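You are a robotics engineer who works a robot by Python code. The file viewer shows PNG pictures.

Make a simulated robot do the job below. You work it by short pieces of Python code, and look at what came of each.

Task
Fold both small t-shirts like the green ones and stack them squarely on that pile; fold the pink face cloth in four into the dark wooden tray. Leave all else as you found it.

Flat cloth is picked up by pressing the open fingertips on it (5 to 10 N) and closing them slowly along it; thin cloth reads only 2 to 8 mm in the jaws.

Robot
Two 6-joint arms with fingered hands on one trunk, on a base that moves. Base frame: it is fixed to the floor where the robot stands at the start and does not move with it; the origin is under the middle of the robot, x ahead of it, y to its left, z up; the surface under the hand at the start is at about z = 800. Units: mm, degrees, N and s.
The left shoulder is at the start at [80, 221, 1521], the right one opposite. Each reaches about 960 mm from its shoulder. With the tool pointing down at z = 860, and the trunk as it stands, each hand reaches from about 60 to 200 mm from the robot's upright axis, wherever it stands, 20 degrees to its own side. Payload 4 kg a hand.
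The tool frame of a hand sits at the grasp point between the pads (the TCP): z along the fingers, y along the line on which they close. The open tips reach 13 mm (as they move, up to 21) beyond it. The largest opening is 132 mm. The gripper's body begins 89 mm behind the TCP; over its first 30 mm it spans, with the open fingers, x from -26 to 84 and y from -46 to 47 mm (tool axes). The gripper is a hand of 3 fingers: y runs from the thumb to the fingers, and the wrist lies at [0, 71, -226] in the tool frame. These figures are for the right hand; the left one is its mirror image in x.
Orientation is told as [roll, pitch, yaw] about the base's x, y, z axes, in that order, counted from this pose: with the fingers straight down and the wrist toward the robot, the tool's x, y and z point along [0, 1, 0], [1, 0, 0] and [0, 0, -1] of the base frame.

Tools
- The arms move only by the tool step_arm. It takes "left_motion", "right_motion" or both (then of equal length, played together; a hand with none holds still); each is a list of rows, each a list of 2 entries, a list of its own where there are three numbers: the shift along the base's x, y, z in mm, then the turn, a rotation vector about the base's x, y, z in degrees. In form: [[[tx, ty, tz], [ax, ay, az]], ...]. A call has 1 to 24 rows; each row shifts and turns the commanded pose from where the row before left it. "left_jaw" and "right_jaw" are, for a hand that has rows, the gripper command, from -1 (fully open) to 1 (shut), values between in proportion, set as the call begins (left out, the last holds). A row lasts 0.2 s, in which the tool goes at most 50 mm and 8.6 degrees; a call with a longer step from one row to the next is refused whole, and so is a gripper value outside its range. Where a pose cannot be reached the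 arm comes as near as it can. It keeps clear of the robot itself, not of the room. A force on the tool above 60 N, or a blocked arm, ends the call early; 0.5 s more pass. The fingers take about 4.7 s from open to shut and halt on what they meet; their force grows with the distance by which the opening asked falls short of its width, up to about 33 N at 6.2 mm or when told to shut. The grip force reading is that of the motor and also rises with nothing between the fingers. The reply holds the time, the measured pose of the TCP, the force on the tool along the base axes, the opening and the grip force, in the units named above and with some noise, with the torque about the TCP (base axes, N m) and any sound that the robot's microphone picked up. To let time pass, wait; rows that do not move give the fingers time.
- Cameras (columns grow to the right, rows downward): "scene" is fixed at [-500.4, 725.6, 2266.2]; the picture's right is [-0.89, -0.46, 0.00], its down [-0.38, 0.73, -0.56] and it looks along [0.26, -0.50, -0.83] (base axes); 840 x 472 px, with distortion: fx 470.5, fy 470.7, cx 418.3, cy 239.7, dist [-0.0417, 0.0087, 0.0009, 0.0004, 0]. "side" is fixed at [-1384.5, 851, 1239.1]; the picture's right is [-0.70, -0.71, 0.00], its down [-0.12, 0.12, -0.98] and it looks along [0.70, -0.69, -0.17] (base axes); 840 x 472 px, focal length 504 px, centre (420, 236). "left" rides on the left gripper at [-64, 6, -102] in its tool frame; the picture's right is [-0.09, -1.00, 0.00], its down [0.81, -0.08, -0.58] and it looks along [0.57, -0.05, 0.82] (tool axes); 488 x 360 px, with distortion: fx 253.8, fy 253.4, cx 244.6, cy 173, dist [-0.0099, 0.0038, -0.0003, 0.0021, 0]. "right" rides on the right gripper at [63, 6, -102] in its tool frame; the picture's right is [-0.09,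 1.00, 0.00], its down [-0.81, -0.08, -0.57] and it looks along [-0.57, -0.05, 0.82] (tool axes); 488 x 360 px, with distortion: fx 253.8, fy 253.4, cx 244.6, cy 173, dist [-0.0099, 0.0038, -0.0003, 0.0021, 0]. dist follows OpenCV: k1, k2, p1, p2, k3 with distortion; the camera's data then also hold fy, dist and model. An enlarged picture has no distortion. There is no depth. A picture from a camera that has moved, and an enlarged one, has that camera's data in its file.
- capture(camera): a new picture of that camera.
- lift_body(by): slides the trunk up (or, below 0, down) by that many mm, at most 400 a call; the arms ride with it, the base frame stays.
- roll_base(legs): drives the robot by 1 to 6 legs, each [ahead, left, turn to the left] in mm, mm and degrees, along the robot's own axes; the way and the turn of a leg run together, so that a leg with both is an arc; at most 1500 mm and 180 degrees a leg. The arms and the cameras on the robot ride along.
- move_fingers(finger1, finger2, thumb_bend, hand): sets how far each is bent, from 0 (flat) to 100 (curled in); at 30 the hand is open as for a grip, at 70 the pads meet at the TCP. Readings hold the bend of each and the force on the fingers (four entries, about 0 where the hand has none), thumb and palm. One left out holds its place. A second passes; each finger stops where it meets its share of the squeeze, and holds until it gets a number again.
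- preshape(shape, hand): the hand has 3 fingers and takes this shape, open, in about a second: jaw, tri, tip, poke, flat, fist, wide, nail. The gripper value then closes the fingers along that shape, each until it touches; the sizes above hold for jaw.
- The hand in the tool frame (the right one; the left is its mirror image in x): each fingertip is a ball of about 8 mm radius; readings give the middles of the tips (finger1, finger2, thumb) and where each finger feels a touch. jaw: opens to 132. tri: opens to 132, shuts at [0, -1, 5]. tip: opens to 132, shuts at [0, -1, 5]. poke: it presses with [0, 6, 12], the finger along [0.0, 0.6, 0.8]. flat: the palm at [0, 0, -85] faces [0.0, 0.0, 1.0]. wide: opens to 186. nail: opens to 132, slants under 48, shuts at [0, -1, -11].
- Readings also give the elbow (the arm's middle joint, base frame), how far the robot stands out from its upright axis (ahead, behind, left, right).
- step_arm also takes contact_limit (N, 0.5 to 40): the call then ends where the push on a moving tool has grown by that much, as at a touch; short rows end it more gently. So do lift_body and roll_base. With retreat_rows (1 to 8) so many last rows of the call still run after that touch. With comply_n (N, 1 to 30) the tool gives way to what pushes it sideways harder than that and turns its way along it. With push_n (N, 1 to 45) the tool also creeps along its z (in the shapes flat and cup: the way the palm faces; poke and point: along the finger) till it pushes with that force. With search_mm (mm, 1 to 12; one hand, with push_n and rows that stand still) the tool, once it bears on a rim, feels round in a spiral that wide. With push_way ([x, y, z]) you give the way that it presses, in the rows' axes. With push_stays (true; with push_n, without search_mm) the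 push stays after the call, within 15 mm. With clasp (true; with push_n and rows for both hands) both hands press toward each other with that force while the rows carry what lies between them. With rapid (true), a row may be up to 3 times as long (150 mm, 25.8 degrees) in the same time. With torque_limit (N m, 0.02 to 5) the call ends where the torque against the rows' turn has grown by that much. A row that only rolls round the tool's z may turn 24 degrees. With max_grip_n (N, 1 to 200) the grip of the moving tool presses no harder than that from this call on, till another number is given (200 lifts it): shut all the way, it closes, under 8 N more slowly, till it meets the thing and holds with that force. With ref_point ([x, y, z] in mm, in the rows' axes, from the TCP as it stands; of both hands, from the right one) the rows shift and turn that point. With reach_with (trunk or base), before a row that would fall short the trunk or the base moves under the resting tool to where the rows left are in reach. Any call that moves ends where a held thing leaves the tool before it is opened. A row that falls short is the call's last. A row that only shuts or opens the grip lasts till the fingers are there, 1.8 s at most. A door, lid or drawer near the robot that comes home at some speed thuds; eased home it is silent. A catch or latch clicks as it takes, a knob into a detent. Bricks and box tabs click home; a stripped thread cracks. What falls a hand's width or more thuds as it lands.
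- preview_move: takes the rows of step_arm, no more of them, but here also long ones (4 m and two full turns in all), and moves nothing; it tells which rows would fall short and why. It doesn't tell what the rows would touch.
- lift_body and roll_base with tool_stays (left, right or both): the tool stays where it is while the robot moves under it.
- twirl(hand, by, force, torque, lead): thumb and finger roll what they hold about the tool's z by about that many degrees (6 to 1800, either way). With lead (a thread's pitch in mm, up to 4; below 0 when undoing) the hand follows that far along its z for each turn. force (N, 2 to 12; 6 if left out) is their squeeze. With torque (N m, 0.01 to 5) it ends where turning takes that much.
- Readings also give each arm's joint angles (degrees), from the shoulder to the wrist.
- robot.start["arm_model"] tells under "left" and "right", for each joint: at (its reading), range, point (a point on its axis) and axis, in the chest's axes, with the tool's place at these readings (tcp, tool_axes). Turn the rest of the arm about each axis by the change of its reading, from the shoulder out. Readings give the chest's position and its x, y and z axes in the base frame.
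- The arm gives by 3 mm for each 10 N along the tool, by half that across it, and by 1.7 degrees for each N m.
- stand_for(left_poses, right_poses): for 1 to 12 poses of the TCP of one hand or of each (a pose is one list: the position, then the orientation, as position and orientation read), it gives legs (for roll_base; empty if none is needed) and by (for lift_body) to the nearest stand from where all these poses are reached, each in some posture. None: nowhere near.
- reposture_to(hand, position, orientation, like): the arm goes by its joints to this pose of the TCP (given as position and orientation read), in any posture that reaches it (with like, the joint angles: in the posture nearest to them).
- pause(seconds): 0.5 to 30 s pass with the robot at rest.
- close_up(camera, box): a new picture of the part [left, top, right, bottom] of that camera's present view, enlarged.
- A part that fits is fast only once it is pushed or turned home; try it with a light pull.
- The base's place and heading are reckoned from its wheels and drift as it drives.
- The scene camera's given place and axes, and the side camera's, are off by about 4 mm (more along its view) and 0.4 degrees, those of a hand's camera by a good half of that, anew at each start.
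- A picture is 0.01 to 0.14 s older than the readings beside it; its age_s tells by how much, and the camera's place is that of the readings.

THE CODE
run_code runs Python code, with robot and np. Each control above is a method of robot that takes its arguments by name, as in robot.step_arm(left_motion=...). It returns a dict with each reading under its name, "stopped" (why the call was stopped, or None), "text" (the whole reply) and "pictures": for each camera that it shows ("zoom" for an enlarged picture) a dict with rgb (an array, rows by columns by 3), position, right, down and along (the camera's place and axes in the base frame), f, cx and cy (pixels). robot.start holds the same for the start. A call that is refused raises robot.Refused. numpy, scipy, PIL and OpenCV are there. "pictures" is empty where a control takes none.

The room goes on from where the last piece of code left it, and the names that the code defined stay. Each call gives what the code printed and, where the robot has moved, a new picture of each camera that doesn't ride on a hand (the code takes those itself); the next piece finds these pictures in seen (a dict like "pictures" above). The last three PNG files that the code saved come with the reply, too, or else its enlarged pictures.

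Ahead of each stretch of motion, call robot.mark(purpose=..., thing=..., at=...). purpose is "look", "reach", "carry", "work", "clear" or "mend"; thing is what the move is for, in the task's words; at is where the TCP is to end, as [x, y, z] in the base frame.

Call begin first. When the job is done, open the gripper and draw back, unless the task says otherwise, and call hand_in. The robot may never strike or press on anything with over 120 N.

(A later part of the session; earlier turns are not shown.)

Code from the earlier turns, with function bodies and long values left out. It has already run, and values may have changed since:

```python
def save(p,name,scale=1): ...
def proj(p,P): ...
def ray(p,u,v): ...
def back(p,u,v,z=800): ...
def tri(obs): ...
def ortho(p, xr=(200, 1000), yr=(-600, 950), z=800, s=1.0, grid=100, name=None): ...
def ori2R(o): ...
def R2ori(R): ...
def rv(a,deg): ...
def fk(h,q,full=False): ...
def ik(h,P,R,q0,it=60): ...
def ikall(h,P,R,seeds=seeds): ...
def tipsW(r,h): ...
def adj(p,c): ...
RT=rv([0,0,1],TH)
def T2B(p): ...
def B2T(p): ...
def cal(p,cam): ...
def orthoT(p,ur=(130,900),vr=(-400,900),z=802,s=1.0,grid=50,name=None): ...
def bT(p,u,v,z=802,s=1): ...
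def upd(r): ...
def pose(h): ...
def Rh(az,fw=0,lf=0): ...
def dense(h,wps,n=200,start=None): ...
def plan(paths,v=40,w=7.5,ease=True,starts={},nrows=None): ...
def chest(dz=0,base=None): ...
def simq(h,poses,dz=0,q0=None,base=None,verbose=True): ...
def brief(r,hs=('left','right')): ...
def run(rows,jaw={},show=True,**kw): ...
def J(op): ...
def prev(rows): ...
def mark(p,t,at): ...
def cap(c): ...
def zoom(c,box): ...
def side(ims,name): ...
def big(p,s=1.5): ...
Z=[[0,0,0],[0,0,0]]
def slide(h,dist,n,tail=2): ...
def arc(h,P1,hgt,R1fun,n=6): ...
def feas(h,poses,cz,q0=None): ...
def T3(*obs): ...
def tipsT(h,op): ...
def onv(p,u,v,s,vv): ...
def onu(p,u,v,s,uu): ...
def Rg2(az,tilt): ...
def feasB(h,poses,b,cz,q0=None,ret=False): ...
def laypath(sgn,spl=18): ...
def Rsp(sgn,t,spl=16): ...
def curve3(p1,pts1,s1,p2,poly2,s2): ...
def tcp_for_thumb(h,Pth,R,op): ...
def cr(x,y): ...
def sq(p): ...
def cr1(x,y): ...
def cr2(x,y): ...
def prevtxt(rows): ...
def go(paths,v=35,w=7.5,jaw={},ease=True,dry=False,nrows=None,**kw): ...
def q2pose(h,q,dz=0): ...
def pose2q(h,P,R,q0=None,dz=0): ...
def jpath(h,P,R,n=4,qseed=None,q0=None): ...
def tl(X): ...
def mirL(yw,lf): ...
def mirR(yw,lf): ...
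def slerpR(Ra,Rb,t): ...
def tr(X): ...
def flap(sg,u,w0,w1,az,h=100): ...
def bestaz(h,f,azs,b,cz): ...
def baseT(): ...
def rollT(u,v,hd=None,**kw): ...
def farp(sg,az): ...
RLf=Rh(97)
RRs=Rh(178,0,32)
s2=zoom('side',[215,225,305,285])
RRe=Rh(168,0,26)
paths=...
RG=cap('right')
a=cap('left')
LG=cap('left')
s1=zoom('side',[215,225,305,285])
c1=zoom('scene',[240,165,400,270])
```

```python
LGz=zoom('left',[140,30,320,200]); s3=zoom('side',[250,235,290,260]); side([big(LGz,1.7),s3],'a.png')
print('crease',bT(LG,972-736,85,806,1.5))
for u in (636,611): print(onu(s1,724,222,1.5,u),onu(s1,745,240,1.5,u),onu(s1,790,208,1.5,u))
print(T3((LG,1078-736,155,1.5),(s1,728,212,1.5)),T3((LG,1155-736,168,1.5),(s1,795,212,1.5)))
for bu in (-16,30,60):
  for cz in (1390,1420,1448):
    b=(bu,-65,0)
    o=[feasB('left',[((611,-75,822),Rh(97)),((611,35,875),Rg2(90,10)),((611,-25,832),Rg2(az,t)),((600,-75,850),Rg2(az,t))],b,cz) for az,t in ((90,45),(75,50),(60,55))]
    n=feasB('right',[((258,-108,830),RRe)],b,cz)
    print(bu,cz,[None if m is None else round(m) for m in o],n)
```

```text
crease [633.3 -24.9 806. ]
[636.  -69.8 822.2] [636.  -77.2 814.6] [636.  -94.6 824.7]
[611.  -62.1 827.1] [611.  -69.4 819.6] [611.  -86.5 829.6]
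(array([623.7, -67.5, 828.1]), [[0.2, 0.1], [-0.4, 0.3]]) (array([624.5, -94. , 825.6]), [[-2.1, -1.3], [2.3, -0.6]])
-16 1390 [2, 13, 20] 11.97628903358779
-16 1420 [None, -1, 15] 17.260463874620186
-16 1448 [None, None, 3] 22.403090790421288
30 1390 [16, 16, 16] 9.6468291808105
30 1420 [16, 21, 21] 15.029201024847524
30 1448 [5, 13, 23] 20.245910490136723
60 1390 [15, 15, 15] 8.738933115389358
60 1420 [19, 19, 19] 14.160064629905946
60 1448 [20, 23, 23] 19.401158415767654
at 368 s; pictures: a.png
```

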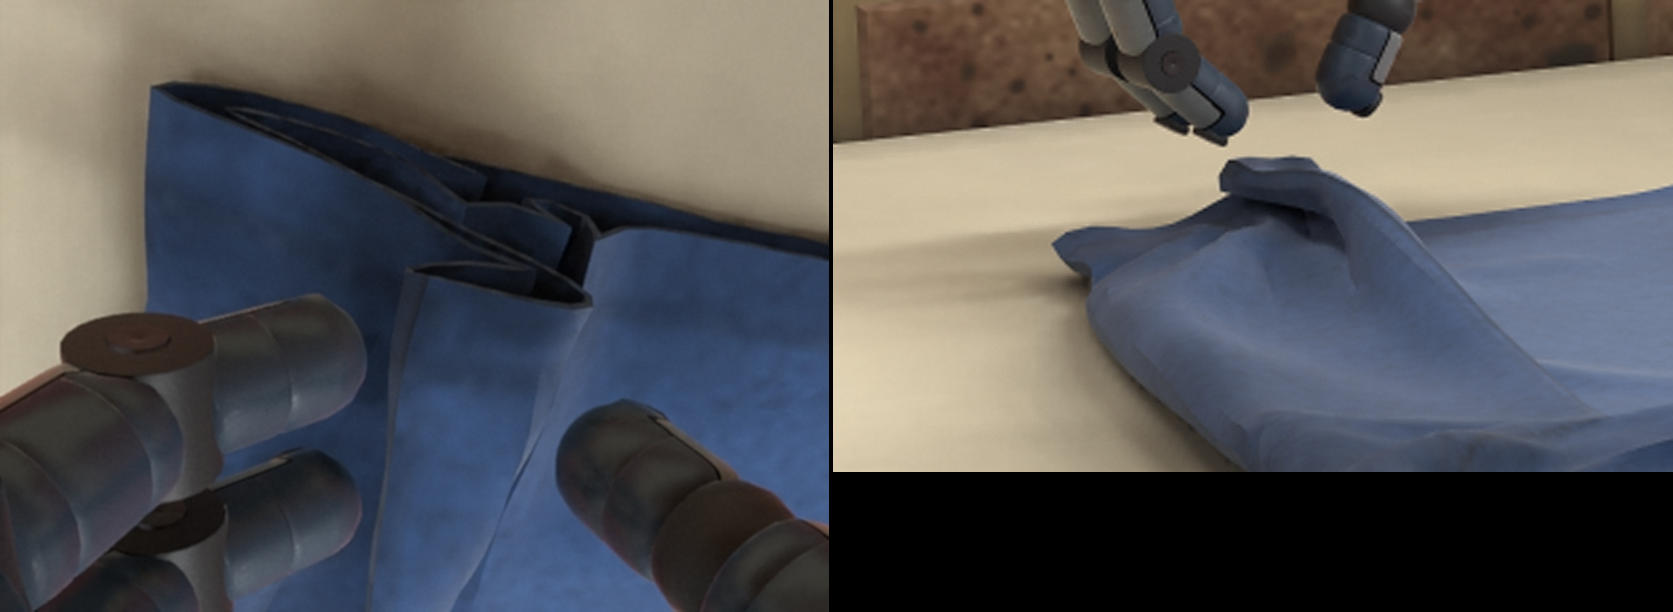

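```python
mark('clear','blue t-shirt',(265,-135,880))
run({'right':[Z]},jaw={'right':J(40)})
PR,RR=pose('right')
RRf=Rh(-97)
mark('reach','blue t-shirt',(612,-228,865))
wr=jpath('right',(570,-228,885),RRf,4,qseed=[0,25,0,65,-40,-86,-95],q0=pose2q('right',PR+[3,-15,45],RR)[0])
print([w[0].round() for w in wr])
go({'right':[(PR+[3,-15,45],RR)]+wr},v=40,dry=True)
```

```text
t 368.7 stopped: None
  right [ 256.7 -107.2  830.1] az 169 zdir [-0.    0.44 -0.9 ] F [-0.4 -0.1  0.2] open 42.3 grip 0.0 ff [0.0, 0.1, 0.0, 0.0, 0.0, 0.0]
jpath right [ -32.  -36.    0.  126.  -11.  -50. -122.] -> [  -2.   36.    0.   57.   39.  -86. -172.] err 488.9
[array([326., -92., 829.]), array([410., -74., 832.]), array([500., -82., 884.]), array([ 570., -228.,  885.])]
right err 488.9 margins [ 72.  31.  22. 125.  29.   0.] maxstep 9 q [  -2.   36.    0.   57.   39.  -86. -172.] | wrist u<=654 v -269..-176 elbow u>=-93 v -396..-261 z>=1071
right hand would fall short: row 11, 12, 13, 14, 15, 16, 17, 18, 19, 20, 21, 22 (row 11: joint 6 at its end (1 is at the shoulder); short by 7.0 mm and 4.0 degrees; another posture of the arm reaches the last pose; with reach_with the robot looks for a place from which the rows are in reach)
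right fingertips at the last pose, as now bent (base frame): [[525.0, -354.0, 880.0], [502.0, -347.0, 880.0], [531.0, -295.0, 881.0]]

Traceback (most recent call last):
  File "code144", line 8, in <module>
    go({'right':[(PR+[3,-15,45],RR)]+wr},v=40,dry=True)
    ~~^^^^^^^^^^^^^^^^^^^^^^^^^^^^^^^^^^^^^^^^^^^^^^^^^
  File "code108", line 12, in go
    if bad: raise RuntimeError('path not OK, nothing moved')
            ^^^^^^^^^^^^^^^^^^^^^^^^^^^^^^^^^^^^^^^^^^^^^^^^
RuntimeError: path not OK, nothing moved
at 369 s; pictures: scene, side
```

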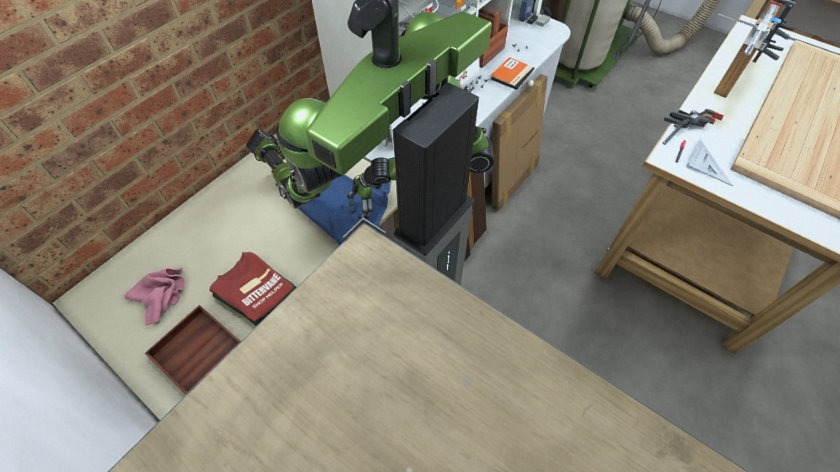

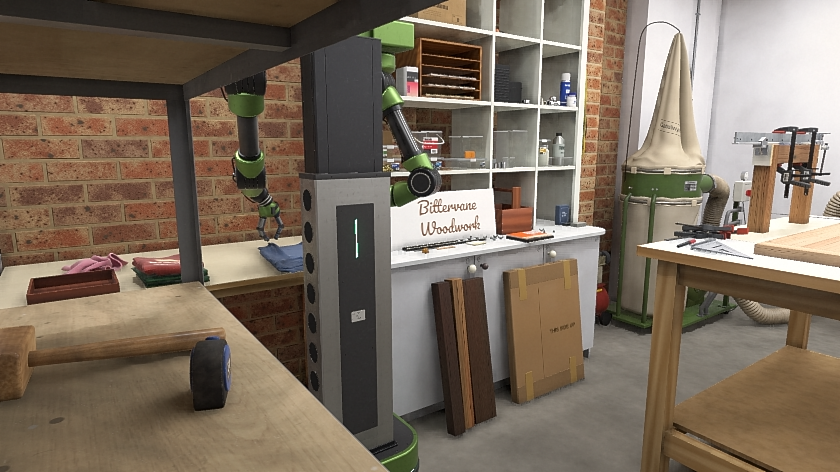

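```python
wr=jpath('right',(566,-228,885),RRf,5,qseed=[0,25,0,65,40,-86,95],q0=pose2q('right',PR+[3,-15,45],RR)[0])
print([w[0].round() for w in wr])
wr=[(np.array([p[0],p[1],max(p[2],900) if i<4 else p[2]]),R) for i,(p,R) in enumerate(wr)]
go({'right':[(PR+[3,-15,45],RR)]+wr},v=40,w=8.2,dry=True)
```

```text
jpath right [ -32.  -36.    0.  126.  -11.  -50. -122.] -> [  1.  18.   0.  80.  40. -92. 100.] err 0.1
[array([344., -60., 890.]), array([464., -71., 904.]), array([ 555., -135.,  890.]), array([ 583., -199.,  868.]), array([ 566., -228.,  885.])]
right err 0.2 margins [ 72.  30.  21. 124.  23.  51.] maxstep 8 q [  1.  18.   0.  80.  40. -92. 100.] | wrist u<=557 v -298..-194 elbow u>=-99 v -395..-281 z>=1071
ok 35 rows
at 369 s; pictures: scene, side
```

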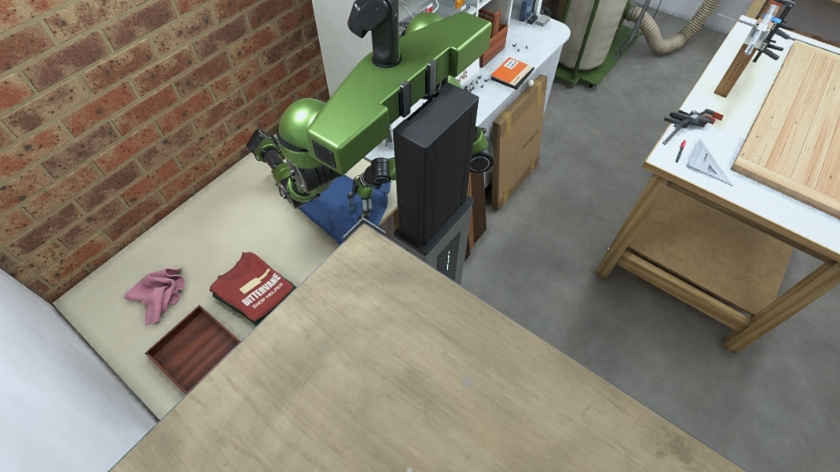

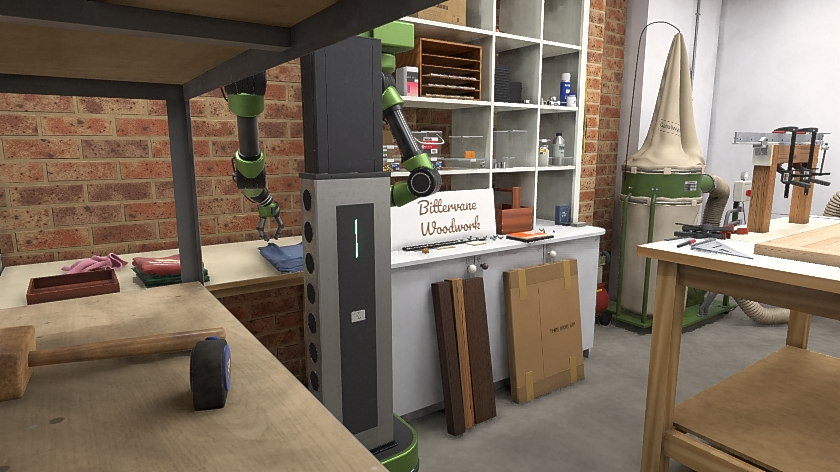

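```python
pts=[(335,-110,900),(420,-150,908),(490,-205,902),(545,-230,897),(566,-230,885)]
wr=[(np.array(p,float),R) for p,(_,R) in zip(pts,wr)]
go({'right':[(PR+[3,-15,45],RR)]+wr},v=40,w=8.2)
rollT(32,-65,tool_stays='left')
r=upd(robot.lift_body(by=-18,tool_stays='left'));brief(r)
LG=cap('left');RG=cap('right');side([big(LG,1.5),big(RG,1.5)],'a.png')
RGz=zoom('right',[150,20,350,200]);save(RGz,'b.png',1.7)
c1=zoom('scene',[240,165,400,270]); side([c1,orthoT(c1,(130,680),(-360,200),z=808,s=1.2)],'c.png')
```

```text
right err 0.3 margins [ 72.  30.  21. 124.  22.  51.] maxstep 9 q [  1.  18.   0.  80.  40. -92.  99.] | wrist u<=557 v -300..-201 elbow u>=-104 v -396..-288 z>=1071
t 376.8 stopped: None
  right [ 566.3 -229.8  884.9] az -97 zdir [-0.  0. -1.] F [-0.3  0.6  0.6] open 41.9 grip 0.1 ff [0.1, 0.0, 0.1, 0.0, 0.0, 0.0]
t 381.6 stopped: stopped in leg 1: the robot was blocked (base on something outside, right, 0.26 m up); the commanded pose is now the measured one
  left [614.5 -80.3 854.3] az 97 zdir [-0. -0. -1.] F [-1.1  0.4 -1.3] open 26.2 grip 0.0 ff [0.1, 0.0, 0.1, 0.0, 0.1, 0.0]
  right [ 611.7 -230.3  884.4] az -97 zdir [-0.  0. -1.] F [-0.2 -0.3  0.4] open 41.9 grip 0.1 ff [0.0, 0.1, 0.1, 0.1, 0.0, 0.0]
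base [ 30.5 -68.8  -0.1] chest z 1448.0
t 382.5 stopped: None
  left [614.4 -79.7 855.2] az 97 zdir [-0. -0. -1.] F [-0.5  0.6 -1.5] open 26.2 grip 0.1 ff [0.0, 0.0, 0.0, 0.0, 0.1, 0.0]
  right [ 611.7 -230.4  867. ] az -97 zdir [-0.  0. -1.] F [ 0.1 -0.1  1.3] open 41.9 grip 0.1 ff [0.0, 0.0, 0.0, 0.1, 0.1, 0.0]
at 383 s; pictures: scene, side, a.png, b.png, c.png
```

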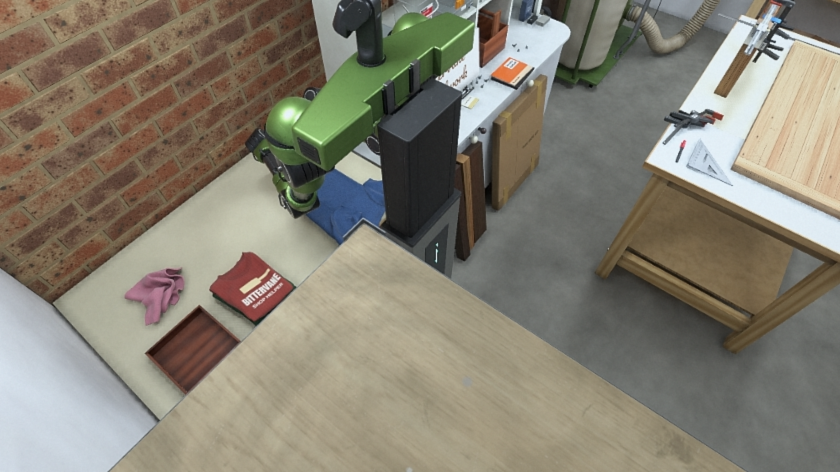

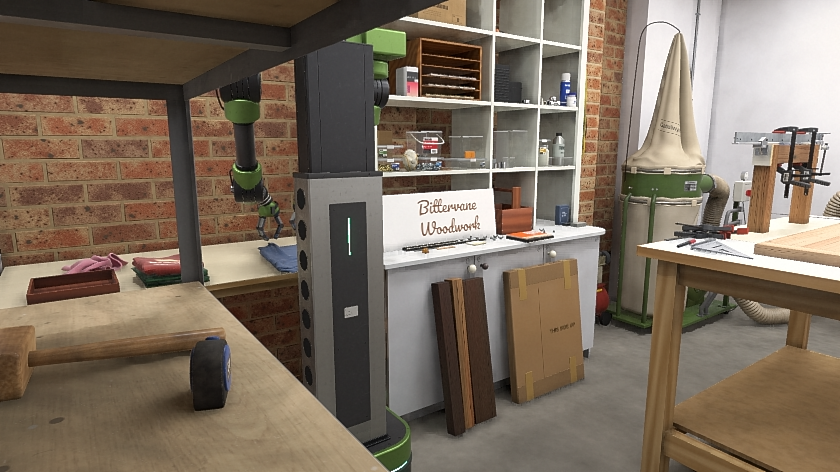

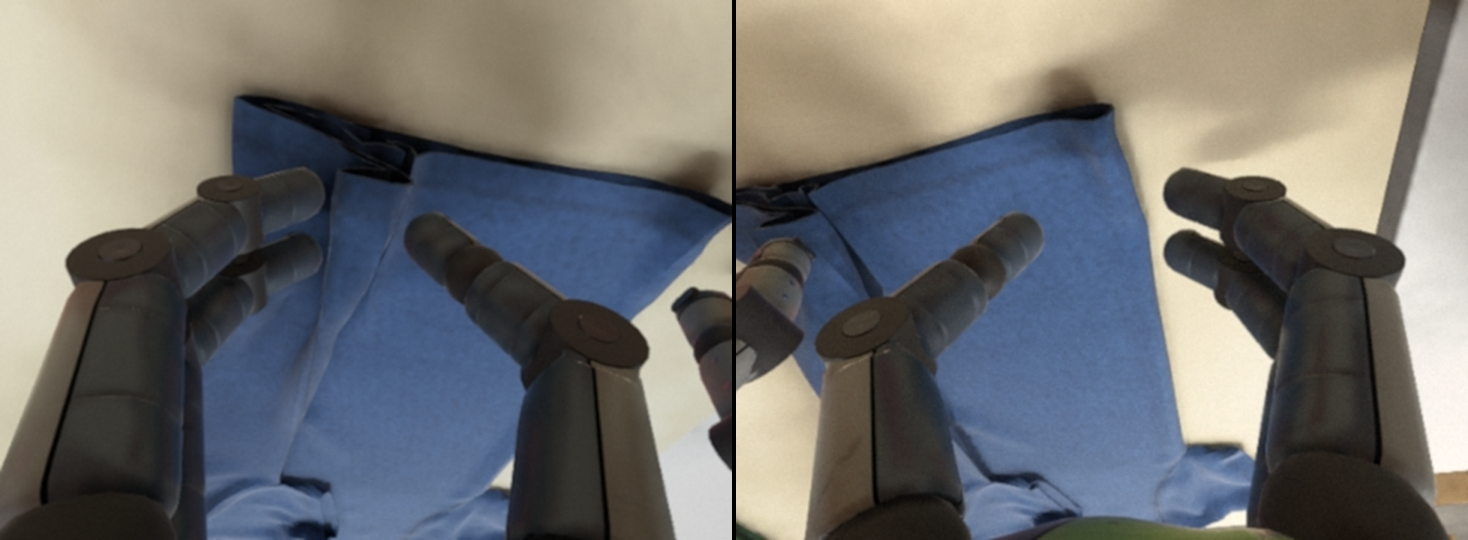

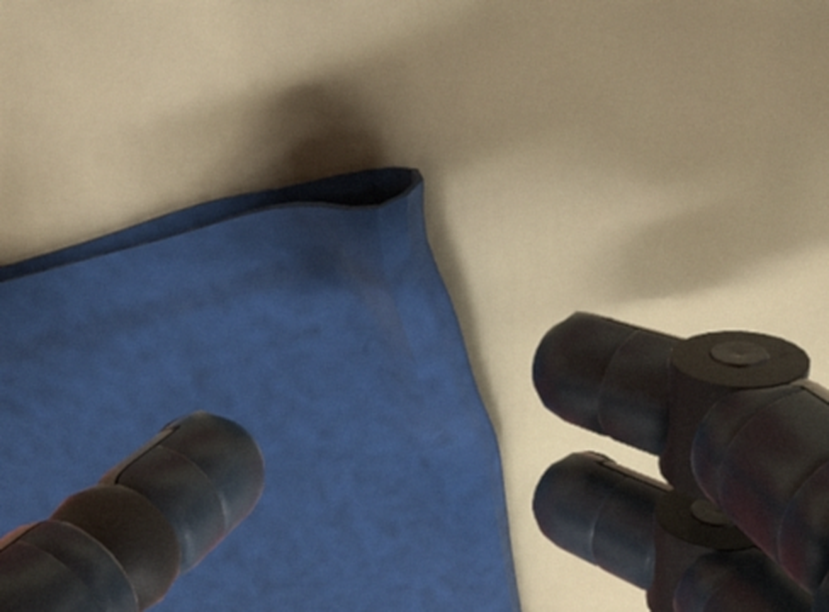

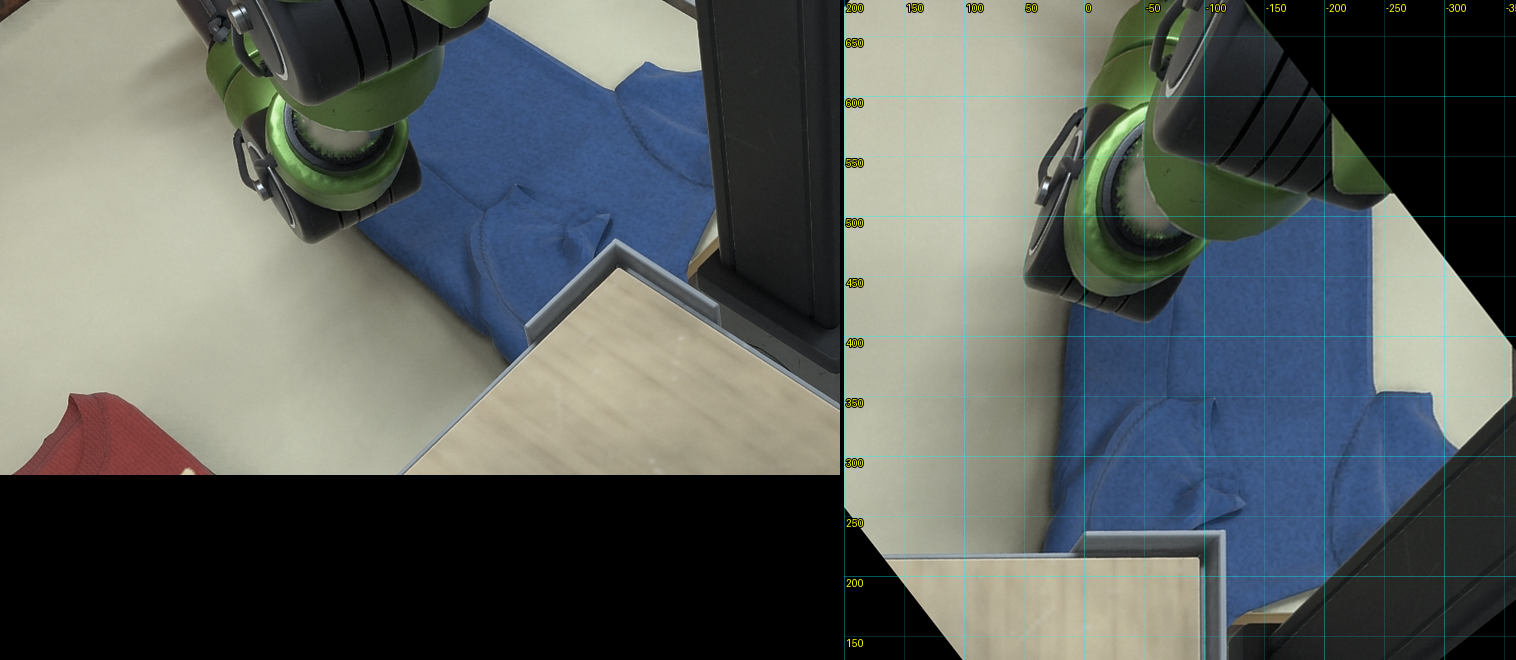

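```python
for u in (630,634,638): print(u,'R corner',onu(RGz,420,180,1.7,u),onu(RGz,420,170,1.7,u))
LGz2=zoom('left',[400,90,488,200]); save(LGz2,'a.png',1.5)
print('side edge',bT(RGz,500,470,803,1.7),bT(RGz,460,330,806,1.7),bT(RGz,430,250,810,1.7))
print('pleat fold',T3((LG,412,182,1.5),(RG,815-736,215,1.5)), 'body pleat',T3((LG,418,155,1.5),(RG,820-736,185,1.5)))
print('edge',onu(LG,340,172,1.5,624))
```

```text
630 R corner [ 630.  -237.8  788.5] [ 630.  -238.   780.4]
634 R corner [ 634.  -238.4  805. ] [ 634.  -238.5  797.7]
638 R corner [ 638.  -238.9  821.5] [ 638. -239.  815.]
side edge [ 568.3 -243.7  803. ] [ 604.5 -240.6  806. ] [ 622.7 -237.9  810. ]
pleat fold (array([619.9, -96.2, 815. ]), [[-0.0, 0.0], [-0.0, -0.0]]) body pleat (array([628.5, -97.6, 803.9]), [[0.5, -1.6], [0.5, 1.4]])
edge [624.  -67.1 829.8]
at 383 s; pictures: a.png
```

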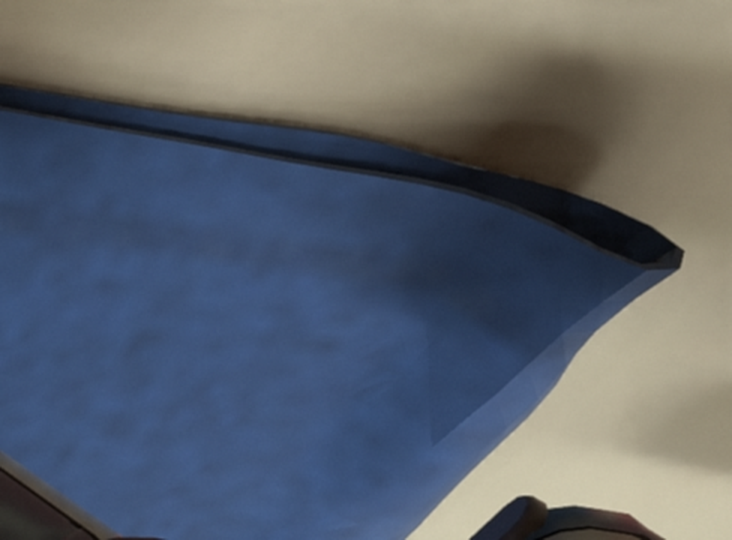

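```python
print('corner',T3((LGz2,682,256,1.5),(RGz,420,175,1.7)))
curve3(RGz,[(428,245),(447,295),(467,360),(490,420)],1.7,LGz2,[(682,265),(640,298),(590,335),(555,385),(520,425),(460,485),(405,540)],1.5)
curve3(RGz,[(380,168),(320,180),(240,195)],1.7,LGz2,[(682,250),(650,222),(590,195),(520,175),(430,155),(340,133)],1.5)
```

```text
corner (array([ 635.8, -238.7,  812.1]), [[2.1, -3.2], [0.3, 2.4]])
(428, 245) -> [ 624.  -237.8  811.2] [607. 323.] err 1.4
(447, 295) -> [ 613.6 -239.4  810.1] [558. 381.] err 0.7
(467, 360) -> [ 599.  -240.9  808.5] [490. 455.] err 0.2
(490, 420) -> [ 583.  -243.4  805.5] [423. 522.] err 1.7
(380, 168) -> [ 628.  -228.6  761.7] [355. 137.] err 0.0
(320, 180) -> [ 640.2 -222.2  816.1] [625. 211.] err 0.2
(240, 195) -> [ 643.  -210.6  826.5] [625. 211.] err 0.2
at 383 s; pictures: none, as the robot has not moved
```

```python
def tcp_for_fingers(h,Pf,R,op): 
    t=tipsT(h,op);return np.array(Pf,float)-R@(t[0]+t[1])/2
RLg=Rg2(95,-16);RRg=Rg2(-95,-4)
PLg=tcp_for_fingers('left',(611,-52,820),RLg,26);PRg=tcp_for_fingers('right',(617,-251,811),RRg,30)
print(PLg,(tipsT('left',26)@RLg.T+PLg).round(1));print(PRg,(tipsT('right',30)@RRg.T+PRg).round(1))
mark('mend','blue t-shirt',PLg)
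go({'left':[(PLg+[0,5,16],RLg),(PLg,RLg)],'right':[(PRg+[0,-2,18],RRg),(PRg,RRg)]},v=12,jaw={'right':J(30)})
run({'right':[Z]*5},push_n=3.5)
side([big(cap('left'),1.5),big(cap('right'),1.5)],'a.png')
save(zoom('side',[245,228,295,262]),'b.png')
```

```text
[612.59976473 -70.28539449 830.3607481 ] [[599.  -53.  820. ]
 [623.  -51.  820. ]
 [614.5 -92.4 832.7]]
[ 618.92643689 -228.98072564  817.45758451] [[ 629.  -252.   811. ]
 [ 605.  -250.   811. ]
 [ 621.  -204.9  815.2]]
left err 0.2 margins [ 91.  85.  64. 108.  38.  62.] maxstep 6 q [-11.  20.   0.  66.  56. -75.  95.] | wrist u<=605 v 4..64 elbow u>=265 v 102..123 z>=1089
right err 0.4 margins [104.  84.  65. 120.  23.  74.] maxstep 3 q [  3.  20.   0.  67.  44. -87.  90.] | wrist u<=611 v -316..-303 elbow u>=261 v -298..-294 z>=1086
t 384.8 stopped: None
  left [612.5 -70.5 829.2] az 95 zdir [ 0.02 -0.27 -0.96] F [-1.2  0.8 -2.1] open 26.2 grip 0.1 ff [0.0, 0.0, 0.1, 0.1, 0.0, 0.0]
  right [ 619.  -228.9  816.7] az -95 zdir [ 0.01  0.07 -1.  ] F [0.2 0.1 0.7] open 30.1 grip 0.1 ff [0.0, 0.0, 0.0, 0.0, 0.0, 0.1]
t 386.1 stopped: None
  right [ 618.6 -229.3  815.7] az -95 zdir [ 0.01  0.06 -1.  ] F [-1.4 -0.   5.3] open 30.3 grip 0.1 ff [2.4, 2.3, 0.0, 0.0, 0.1, 0.0]
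at 386 s; pictures: scene, side, a.png, b.png
```

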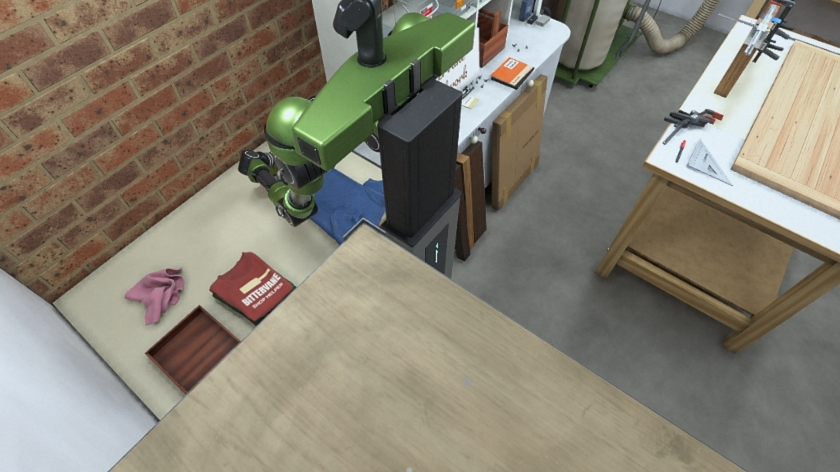

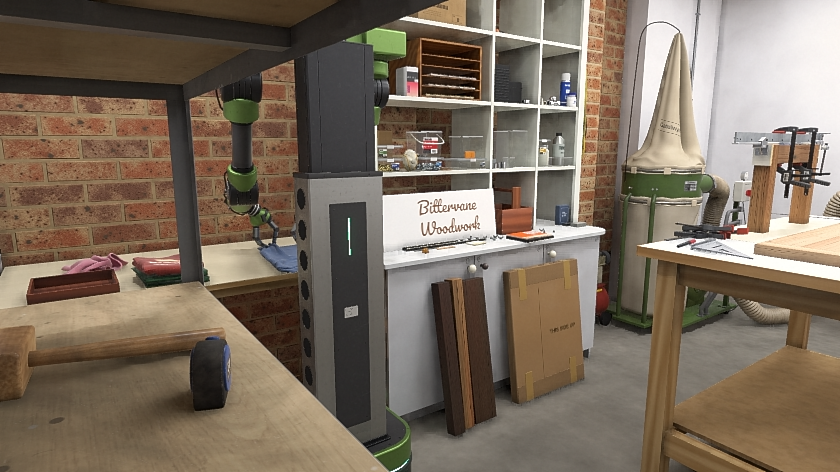

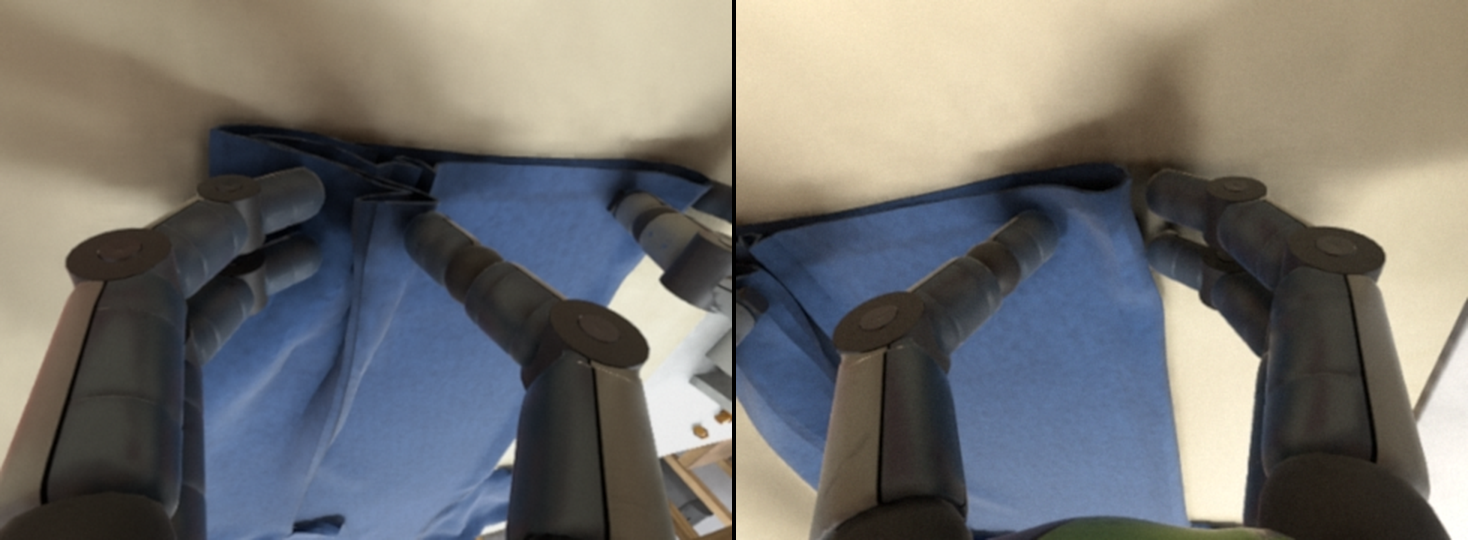

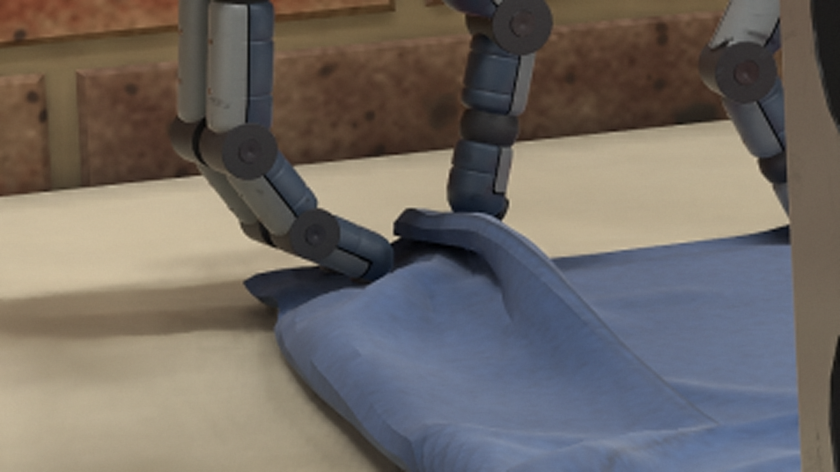

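```python
mark('work','blue t-shirt',(619,-214,816))
run({'right':slide('right',-15,6,4)},jaw={'right':1},push_n=3)
d=(RT@np.array([0.2,-2.2,0.5])).tolist()
run({'left':[[d,[0,0,0]]]*5+[Z]*4},jaw={'left':1})
side([big(cap('left'),1.5),big(cap('right'),1.5)],'a.png')
save(zoom('side',[245,228,295,262]),'b.png')
```

```text
t 388.3 stopped: None
  right [ 619.9 -214.   815.8] az -95 zdir [ 0.01  0.07 -1.  ] F [-0.7  0.2  1.6] open 0.0 grip 33.0 ff [0.1, 0.0, 0.0, 0.0, 0.1, 0.1]
t 390.4 stopped: None
  left [613.3 -82.4 832.1] az 95 zdir [ 0.02 -0.27 -0.96] F [-1.1  1.  -2.2] open 0.0 grip 33.3 ff [0.0, 0.0, 0.0, 0.0, 0.0, 0.0]
at 390 s; pictures: scene, side, a.png, b.png
```

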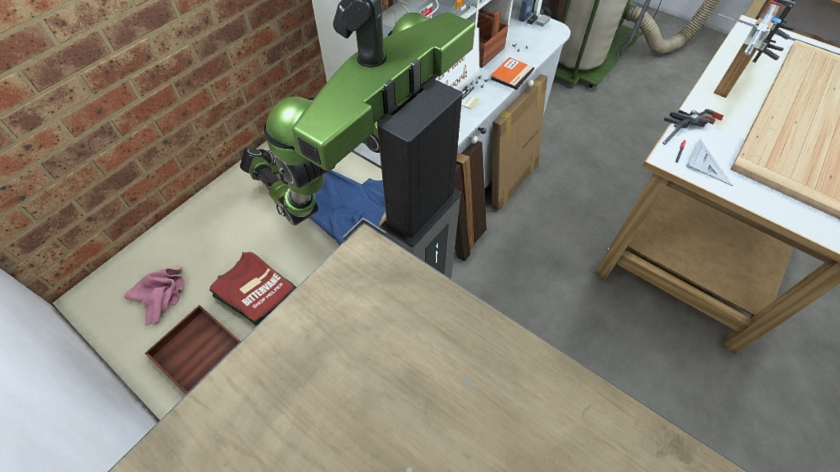

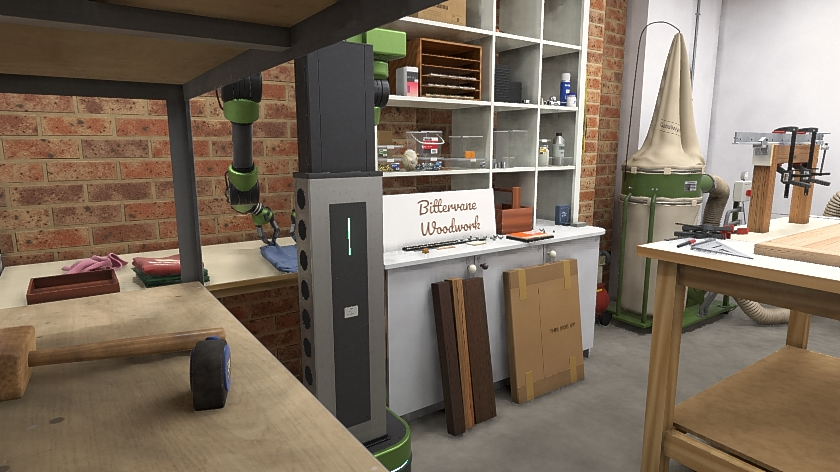

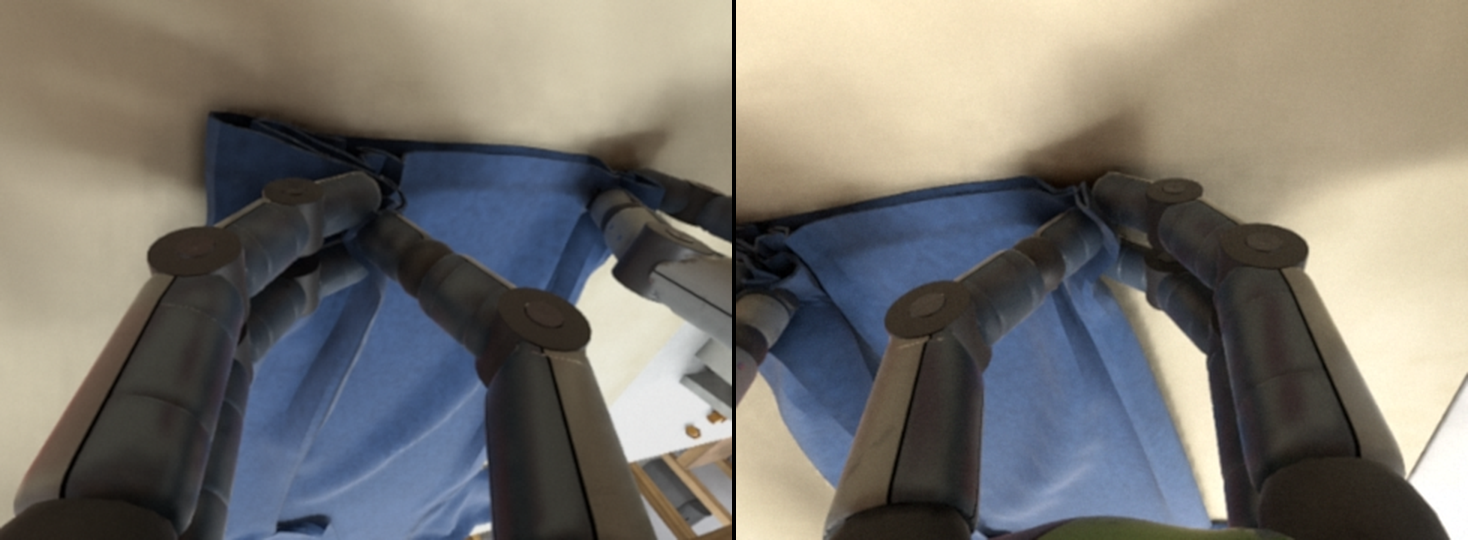

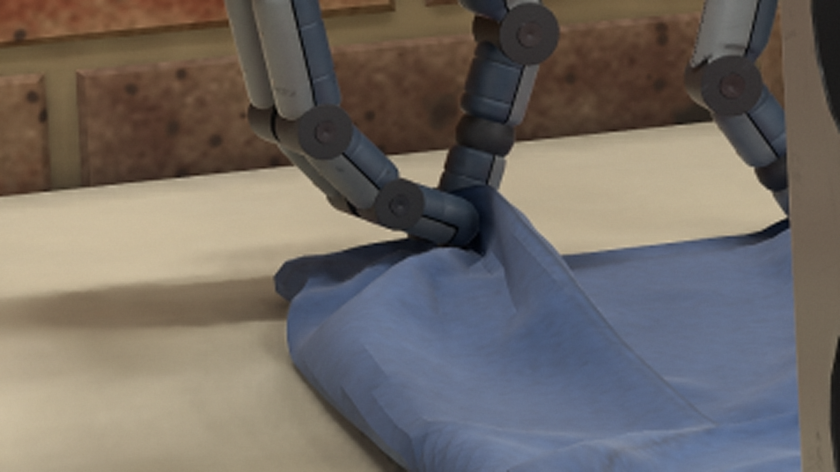

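```python
RL0=pose('left')[1]
mark('mend','blue t-shirt',(614,92,838))
go({'left':[((614,-55,872),RL0),((615,20,885),RL0),((616,70,862),RL0),((617,92,836),RL0)],'right':[((620,-215,819),RRg),((620,-216,820),RRg),((621,-217,820),RRg),((622,-217,820),RRg)]},v=16)
side([big(cap('left'),1.5),big(cap('right'),1.5)],'a.png')
s1=zoom('side',[215,225,305,285]); save(s1,'b.png',1.5)
c1=zoom('scene',[240,165,400,270]); side([c1,orthoT(c1,(130,680),(-360,200),z=808,s=1.2)],'c.png')
```

```text
left err 0.4 margins [ 95.  84.  65. 108.  24.  71.] maxstep 3 q [  8.  20.   0.  67.  56. -91.  86.] | wrist u<=605 v 49..220 elbow u>=259 v 118..173 z>=1085
right err 0.5 margins [106.  86.  65. 120.  29.  81.] maxstep 1 q [  1.  20.   0.  67.  44. -86.  91.] | wrist u<=614 v -302..-299 elbow u>=272 v -294..-293 z>=1091
t 393.9 stopped: None
  left [617.   91.9 836.3] az 95 zdir [ 0.02 -0.27 -0.96] F [-1.4  0.3 -1.7] open 0.0 grip 33.2 ff [0.1, 0.1, 0.0, 0.0, 0.0, 0.1]
  right [ 622.  -216.8  819. ] az -95 zdir [ 0.01  0.07 -1.  ] F [-0.3  0.7  0.2] open 0.0 grip 33.4 ff [0.0, 0.0, 0.0, 0.1, 0.0, 0.0]
at 394 s; pictures: scene, side, a.png, b.png, c.png
```

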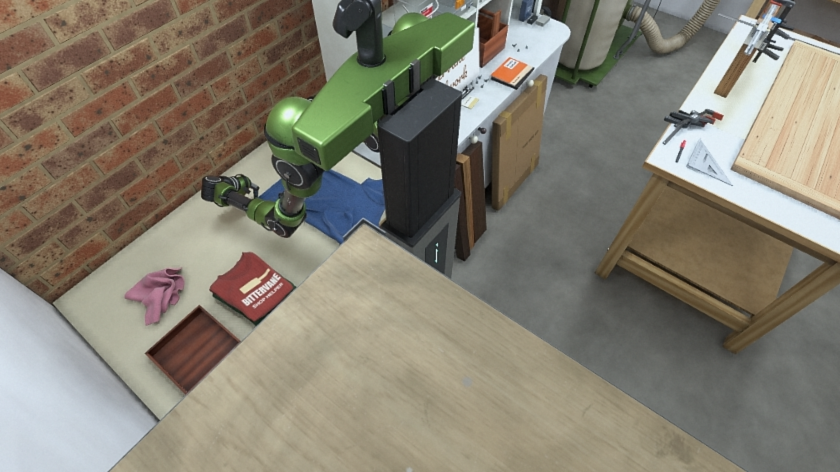

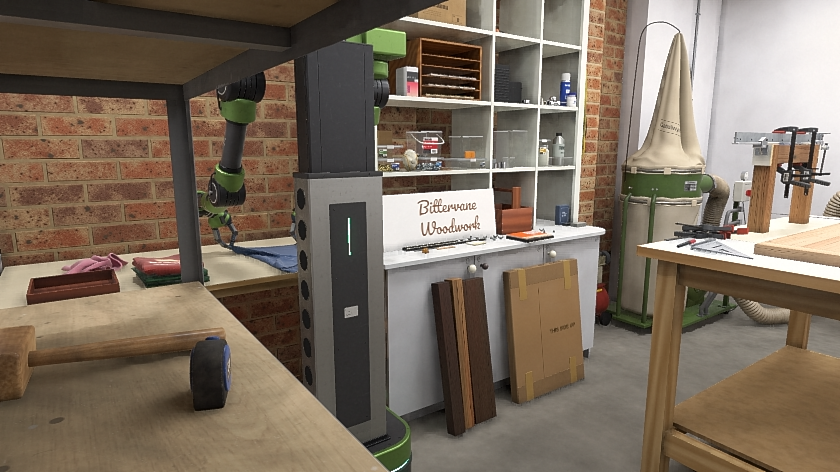

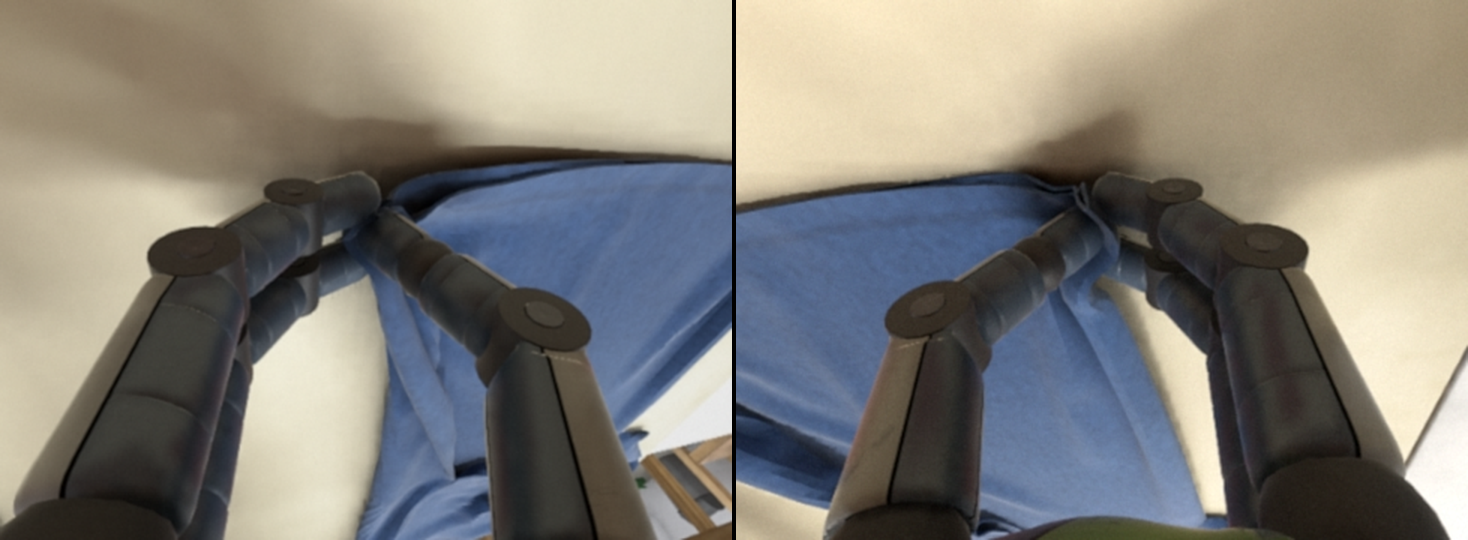

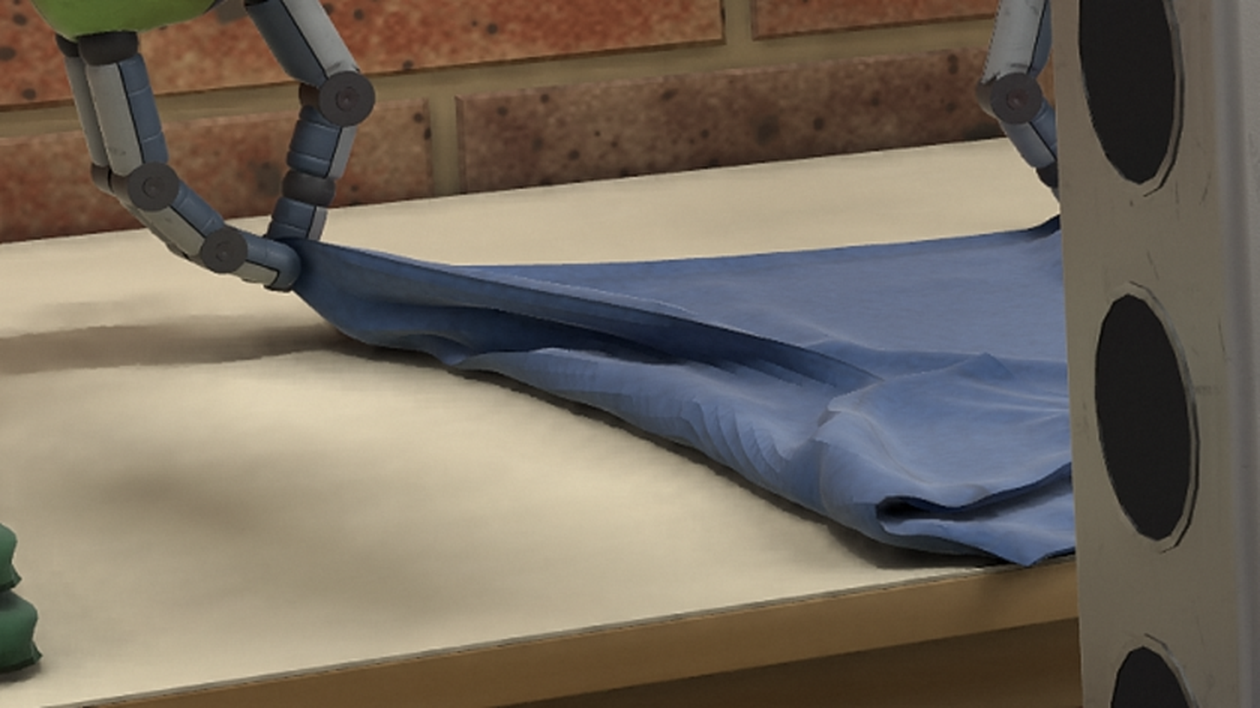

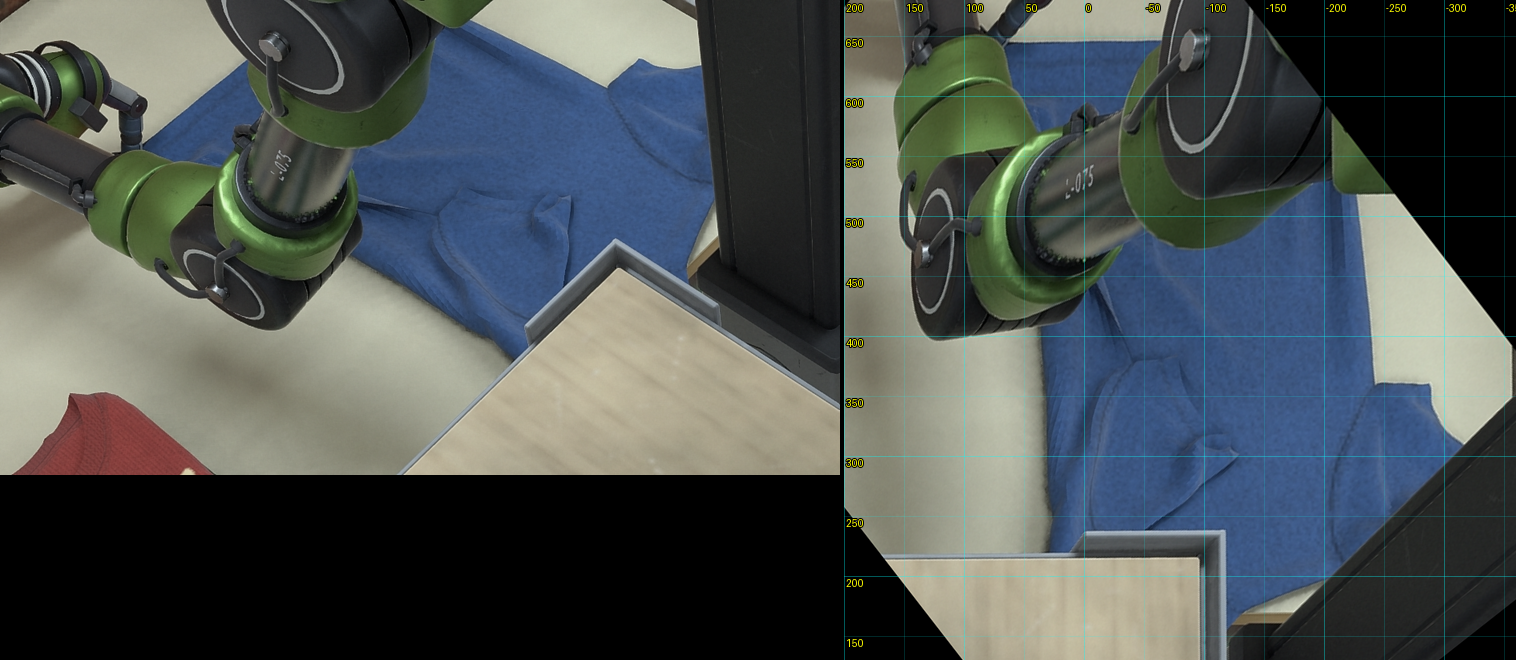

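```python
RLe=Rg2(84,50)
mark('work','blue t-shirt',(615,-27,832))
go({'left':[((617,62,864),Rg2(94,-8)),((617,24,870),Rg2(92,10)),((616,-10,854),Rg2(88,33)),((616,-27,833),RLe)]},v=12,w=6)
LG=cap('left');RG=cap('right');side([big(LG,1.5),big(RG,1.5)],'a.png')
s1=zoom('side',[215,225,305,285]); save(s1,'b.png',1.5)
c1=zoom('scene',[240,165,400,270]); side([c1,orthoT(c1,(130,680),(-360,200),z=808,s=1.2)],'c.png')
```

```text
left err 0.1 margins [ 75.  85.  34. 109.  24.  54.] maxstep 9 q [-32.  38.   0.  36.  -9. -79. 118.] | wrist u<=616 v -153..213 elbow u>=265 v 14..171 z>=1088
t 397.7 stopped: None
  left [616.1 -27.1 832.5] az 84 zdir [ 0.08  0.76 -0.65] F [-0.7  0.2  0.8] open 0.0 grip 33.1 ff [0.1, 0.0, 0.0, 0.0, 0.1, 0.0]
at 398 s; pictures: scene, side, a.png, b.png, c.png
```

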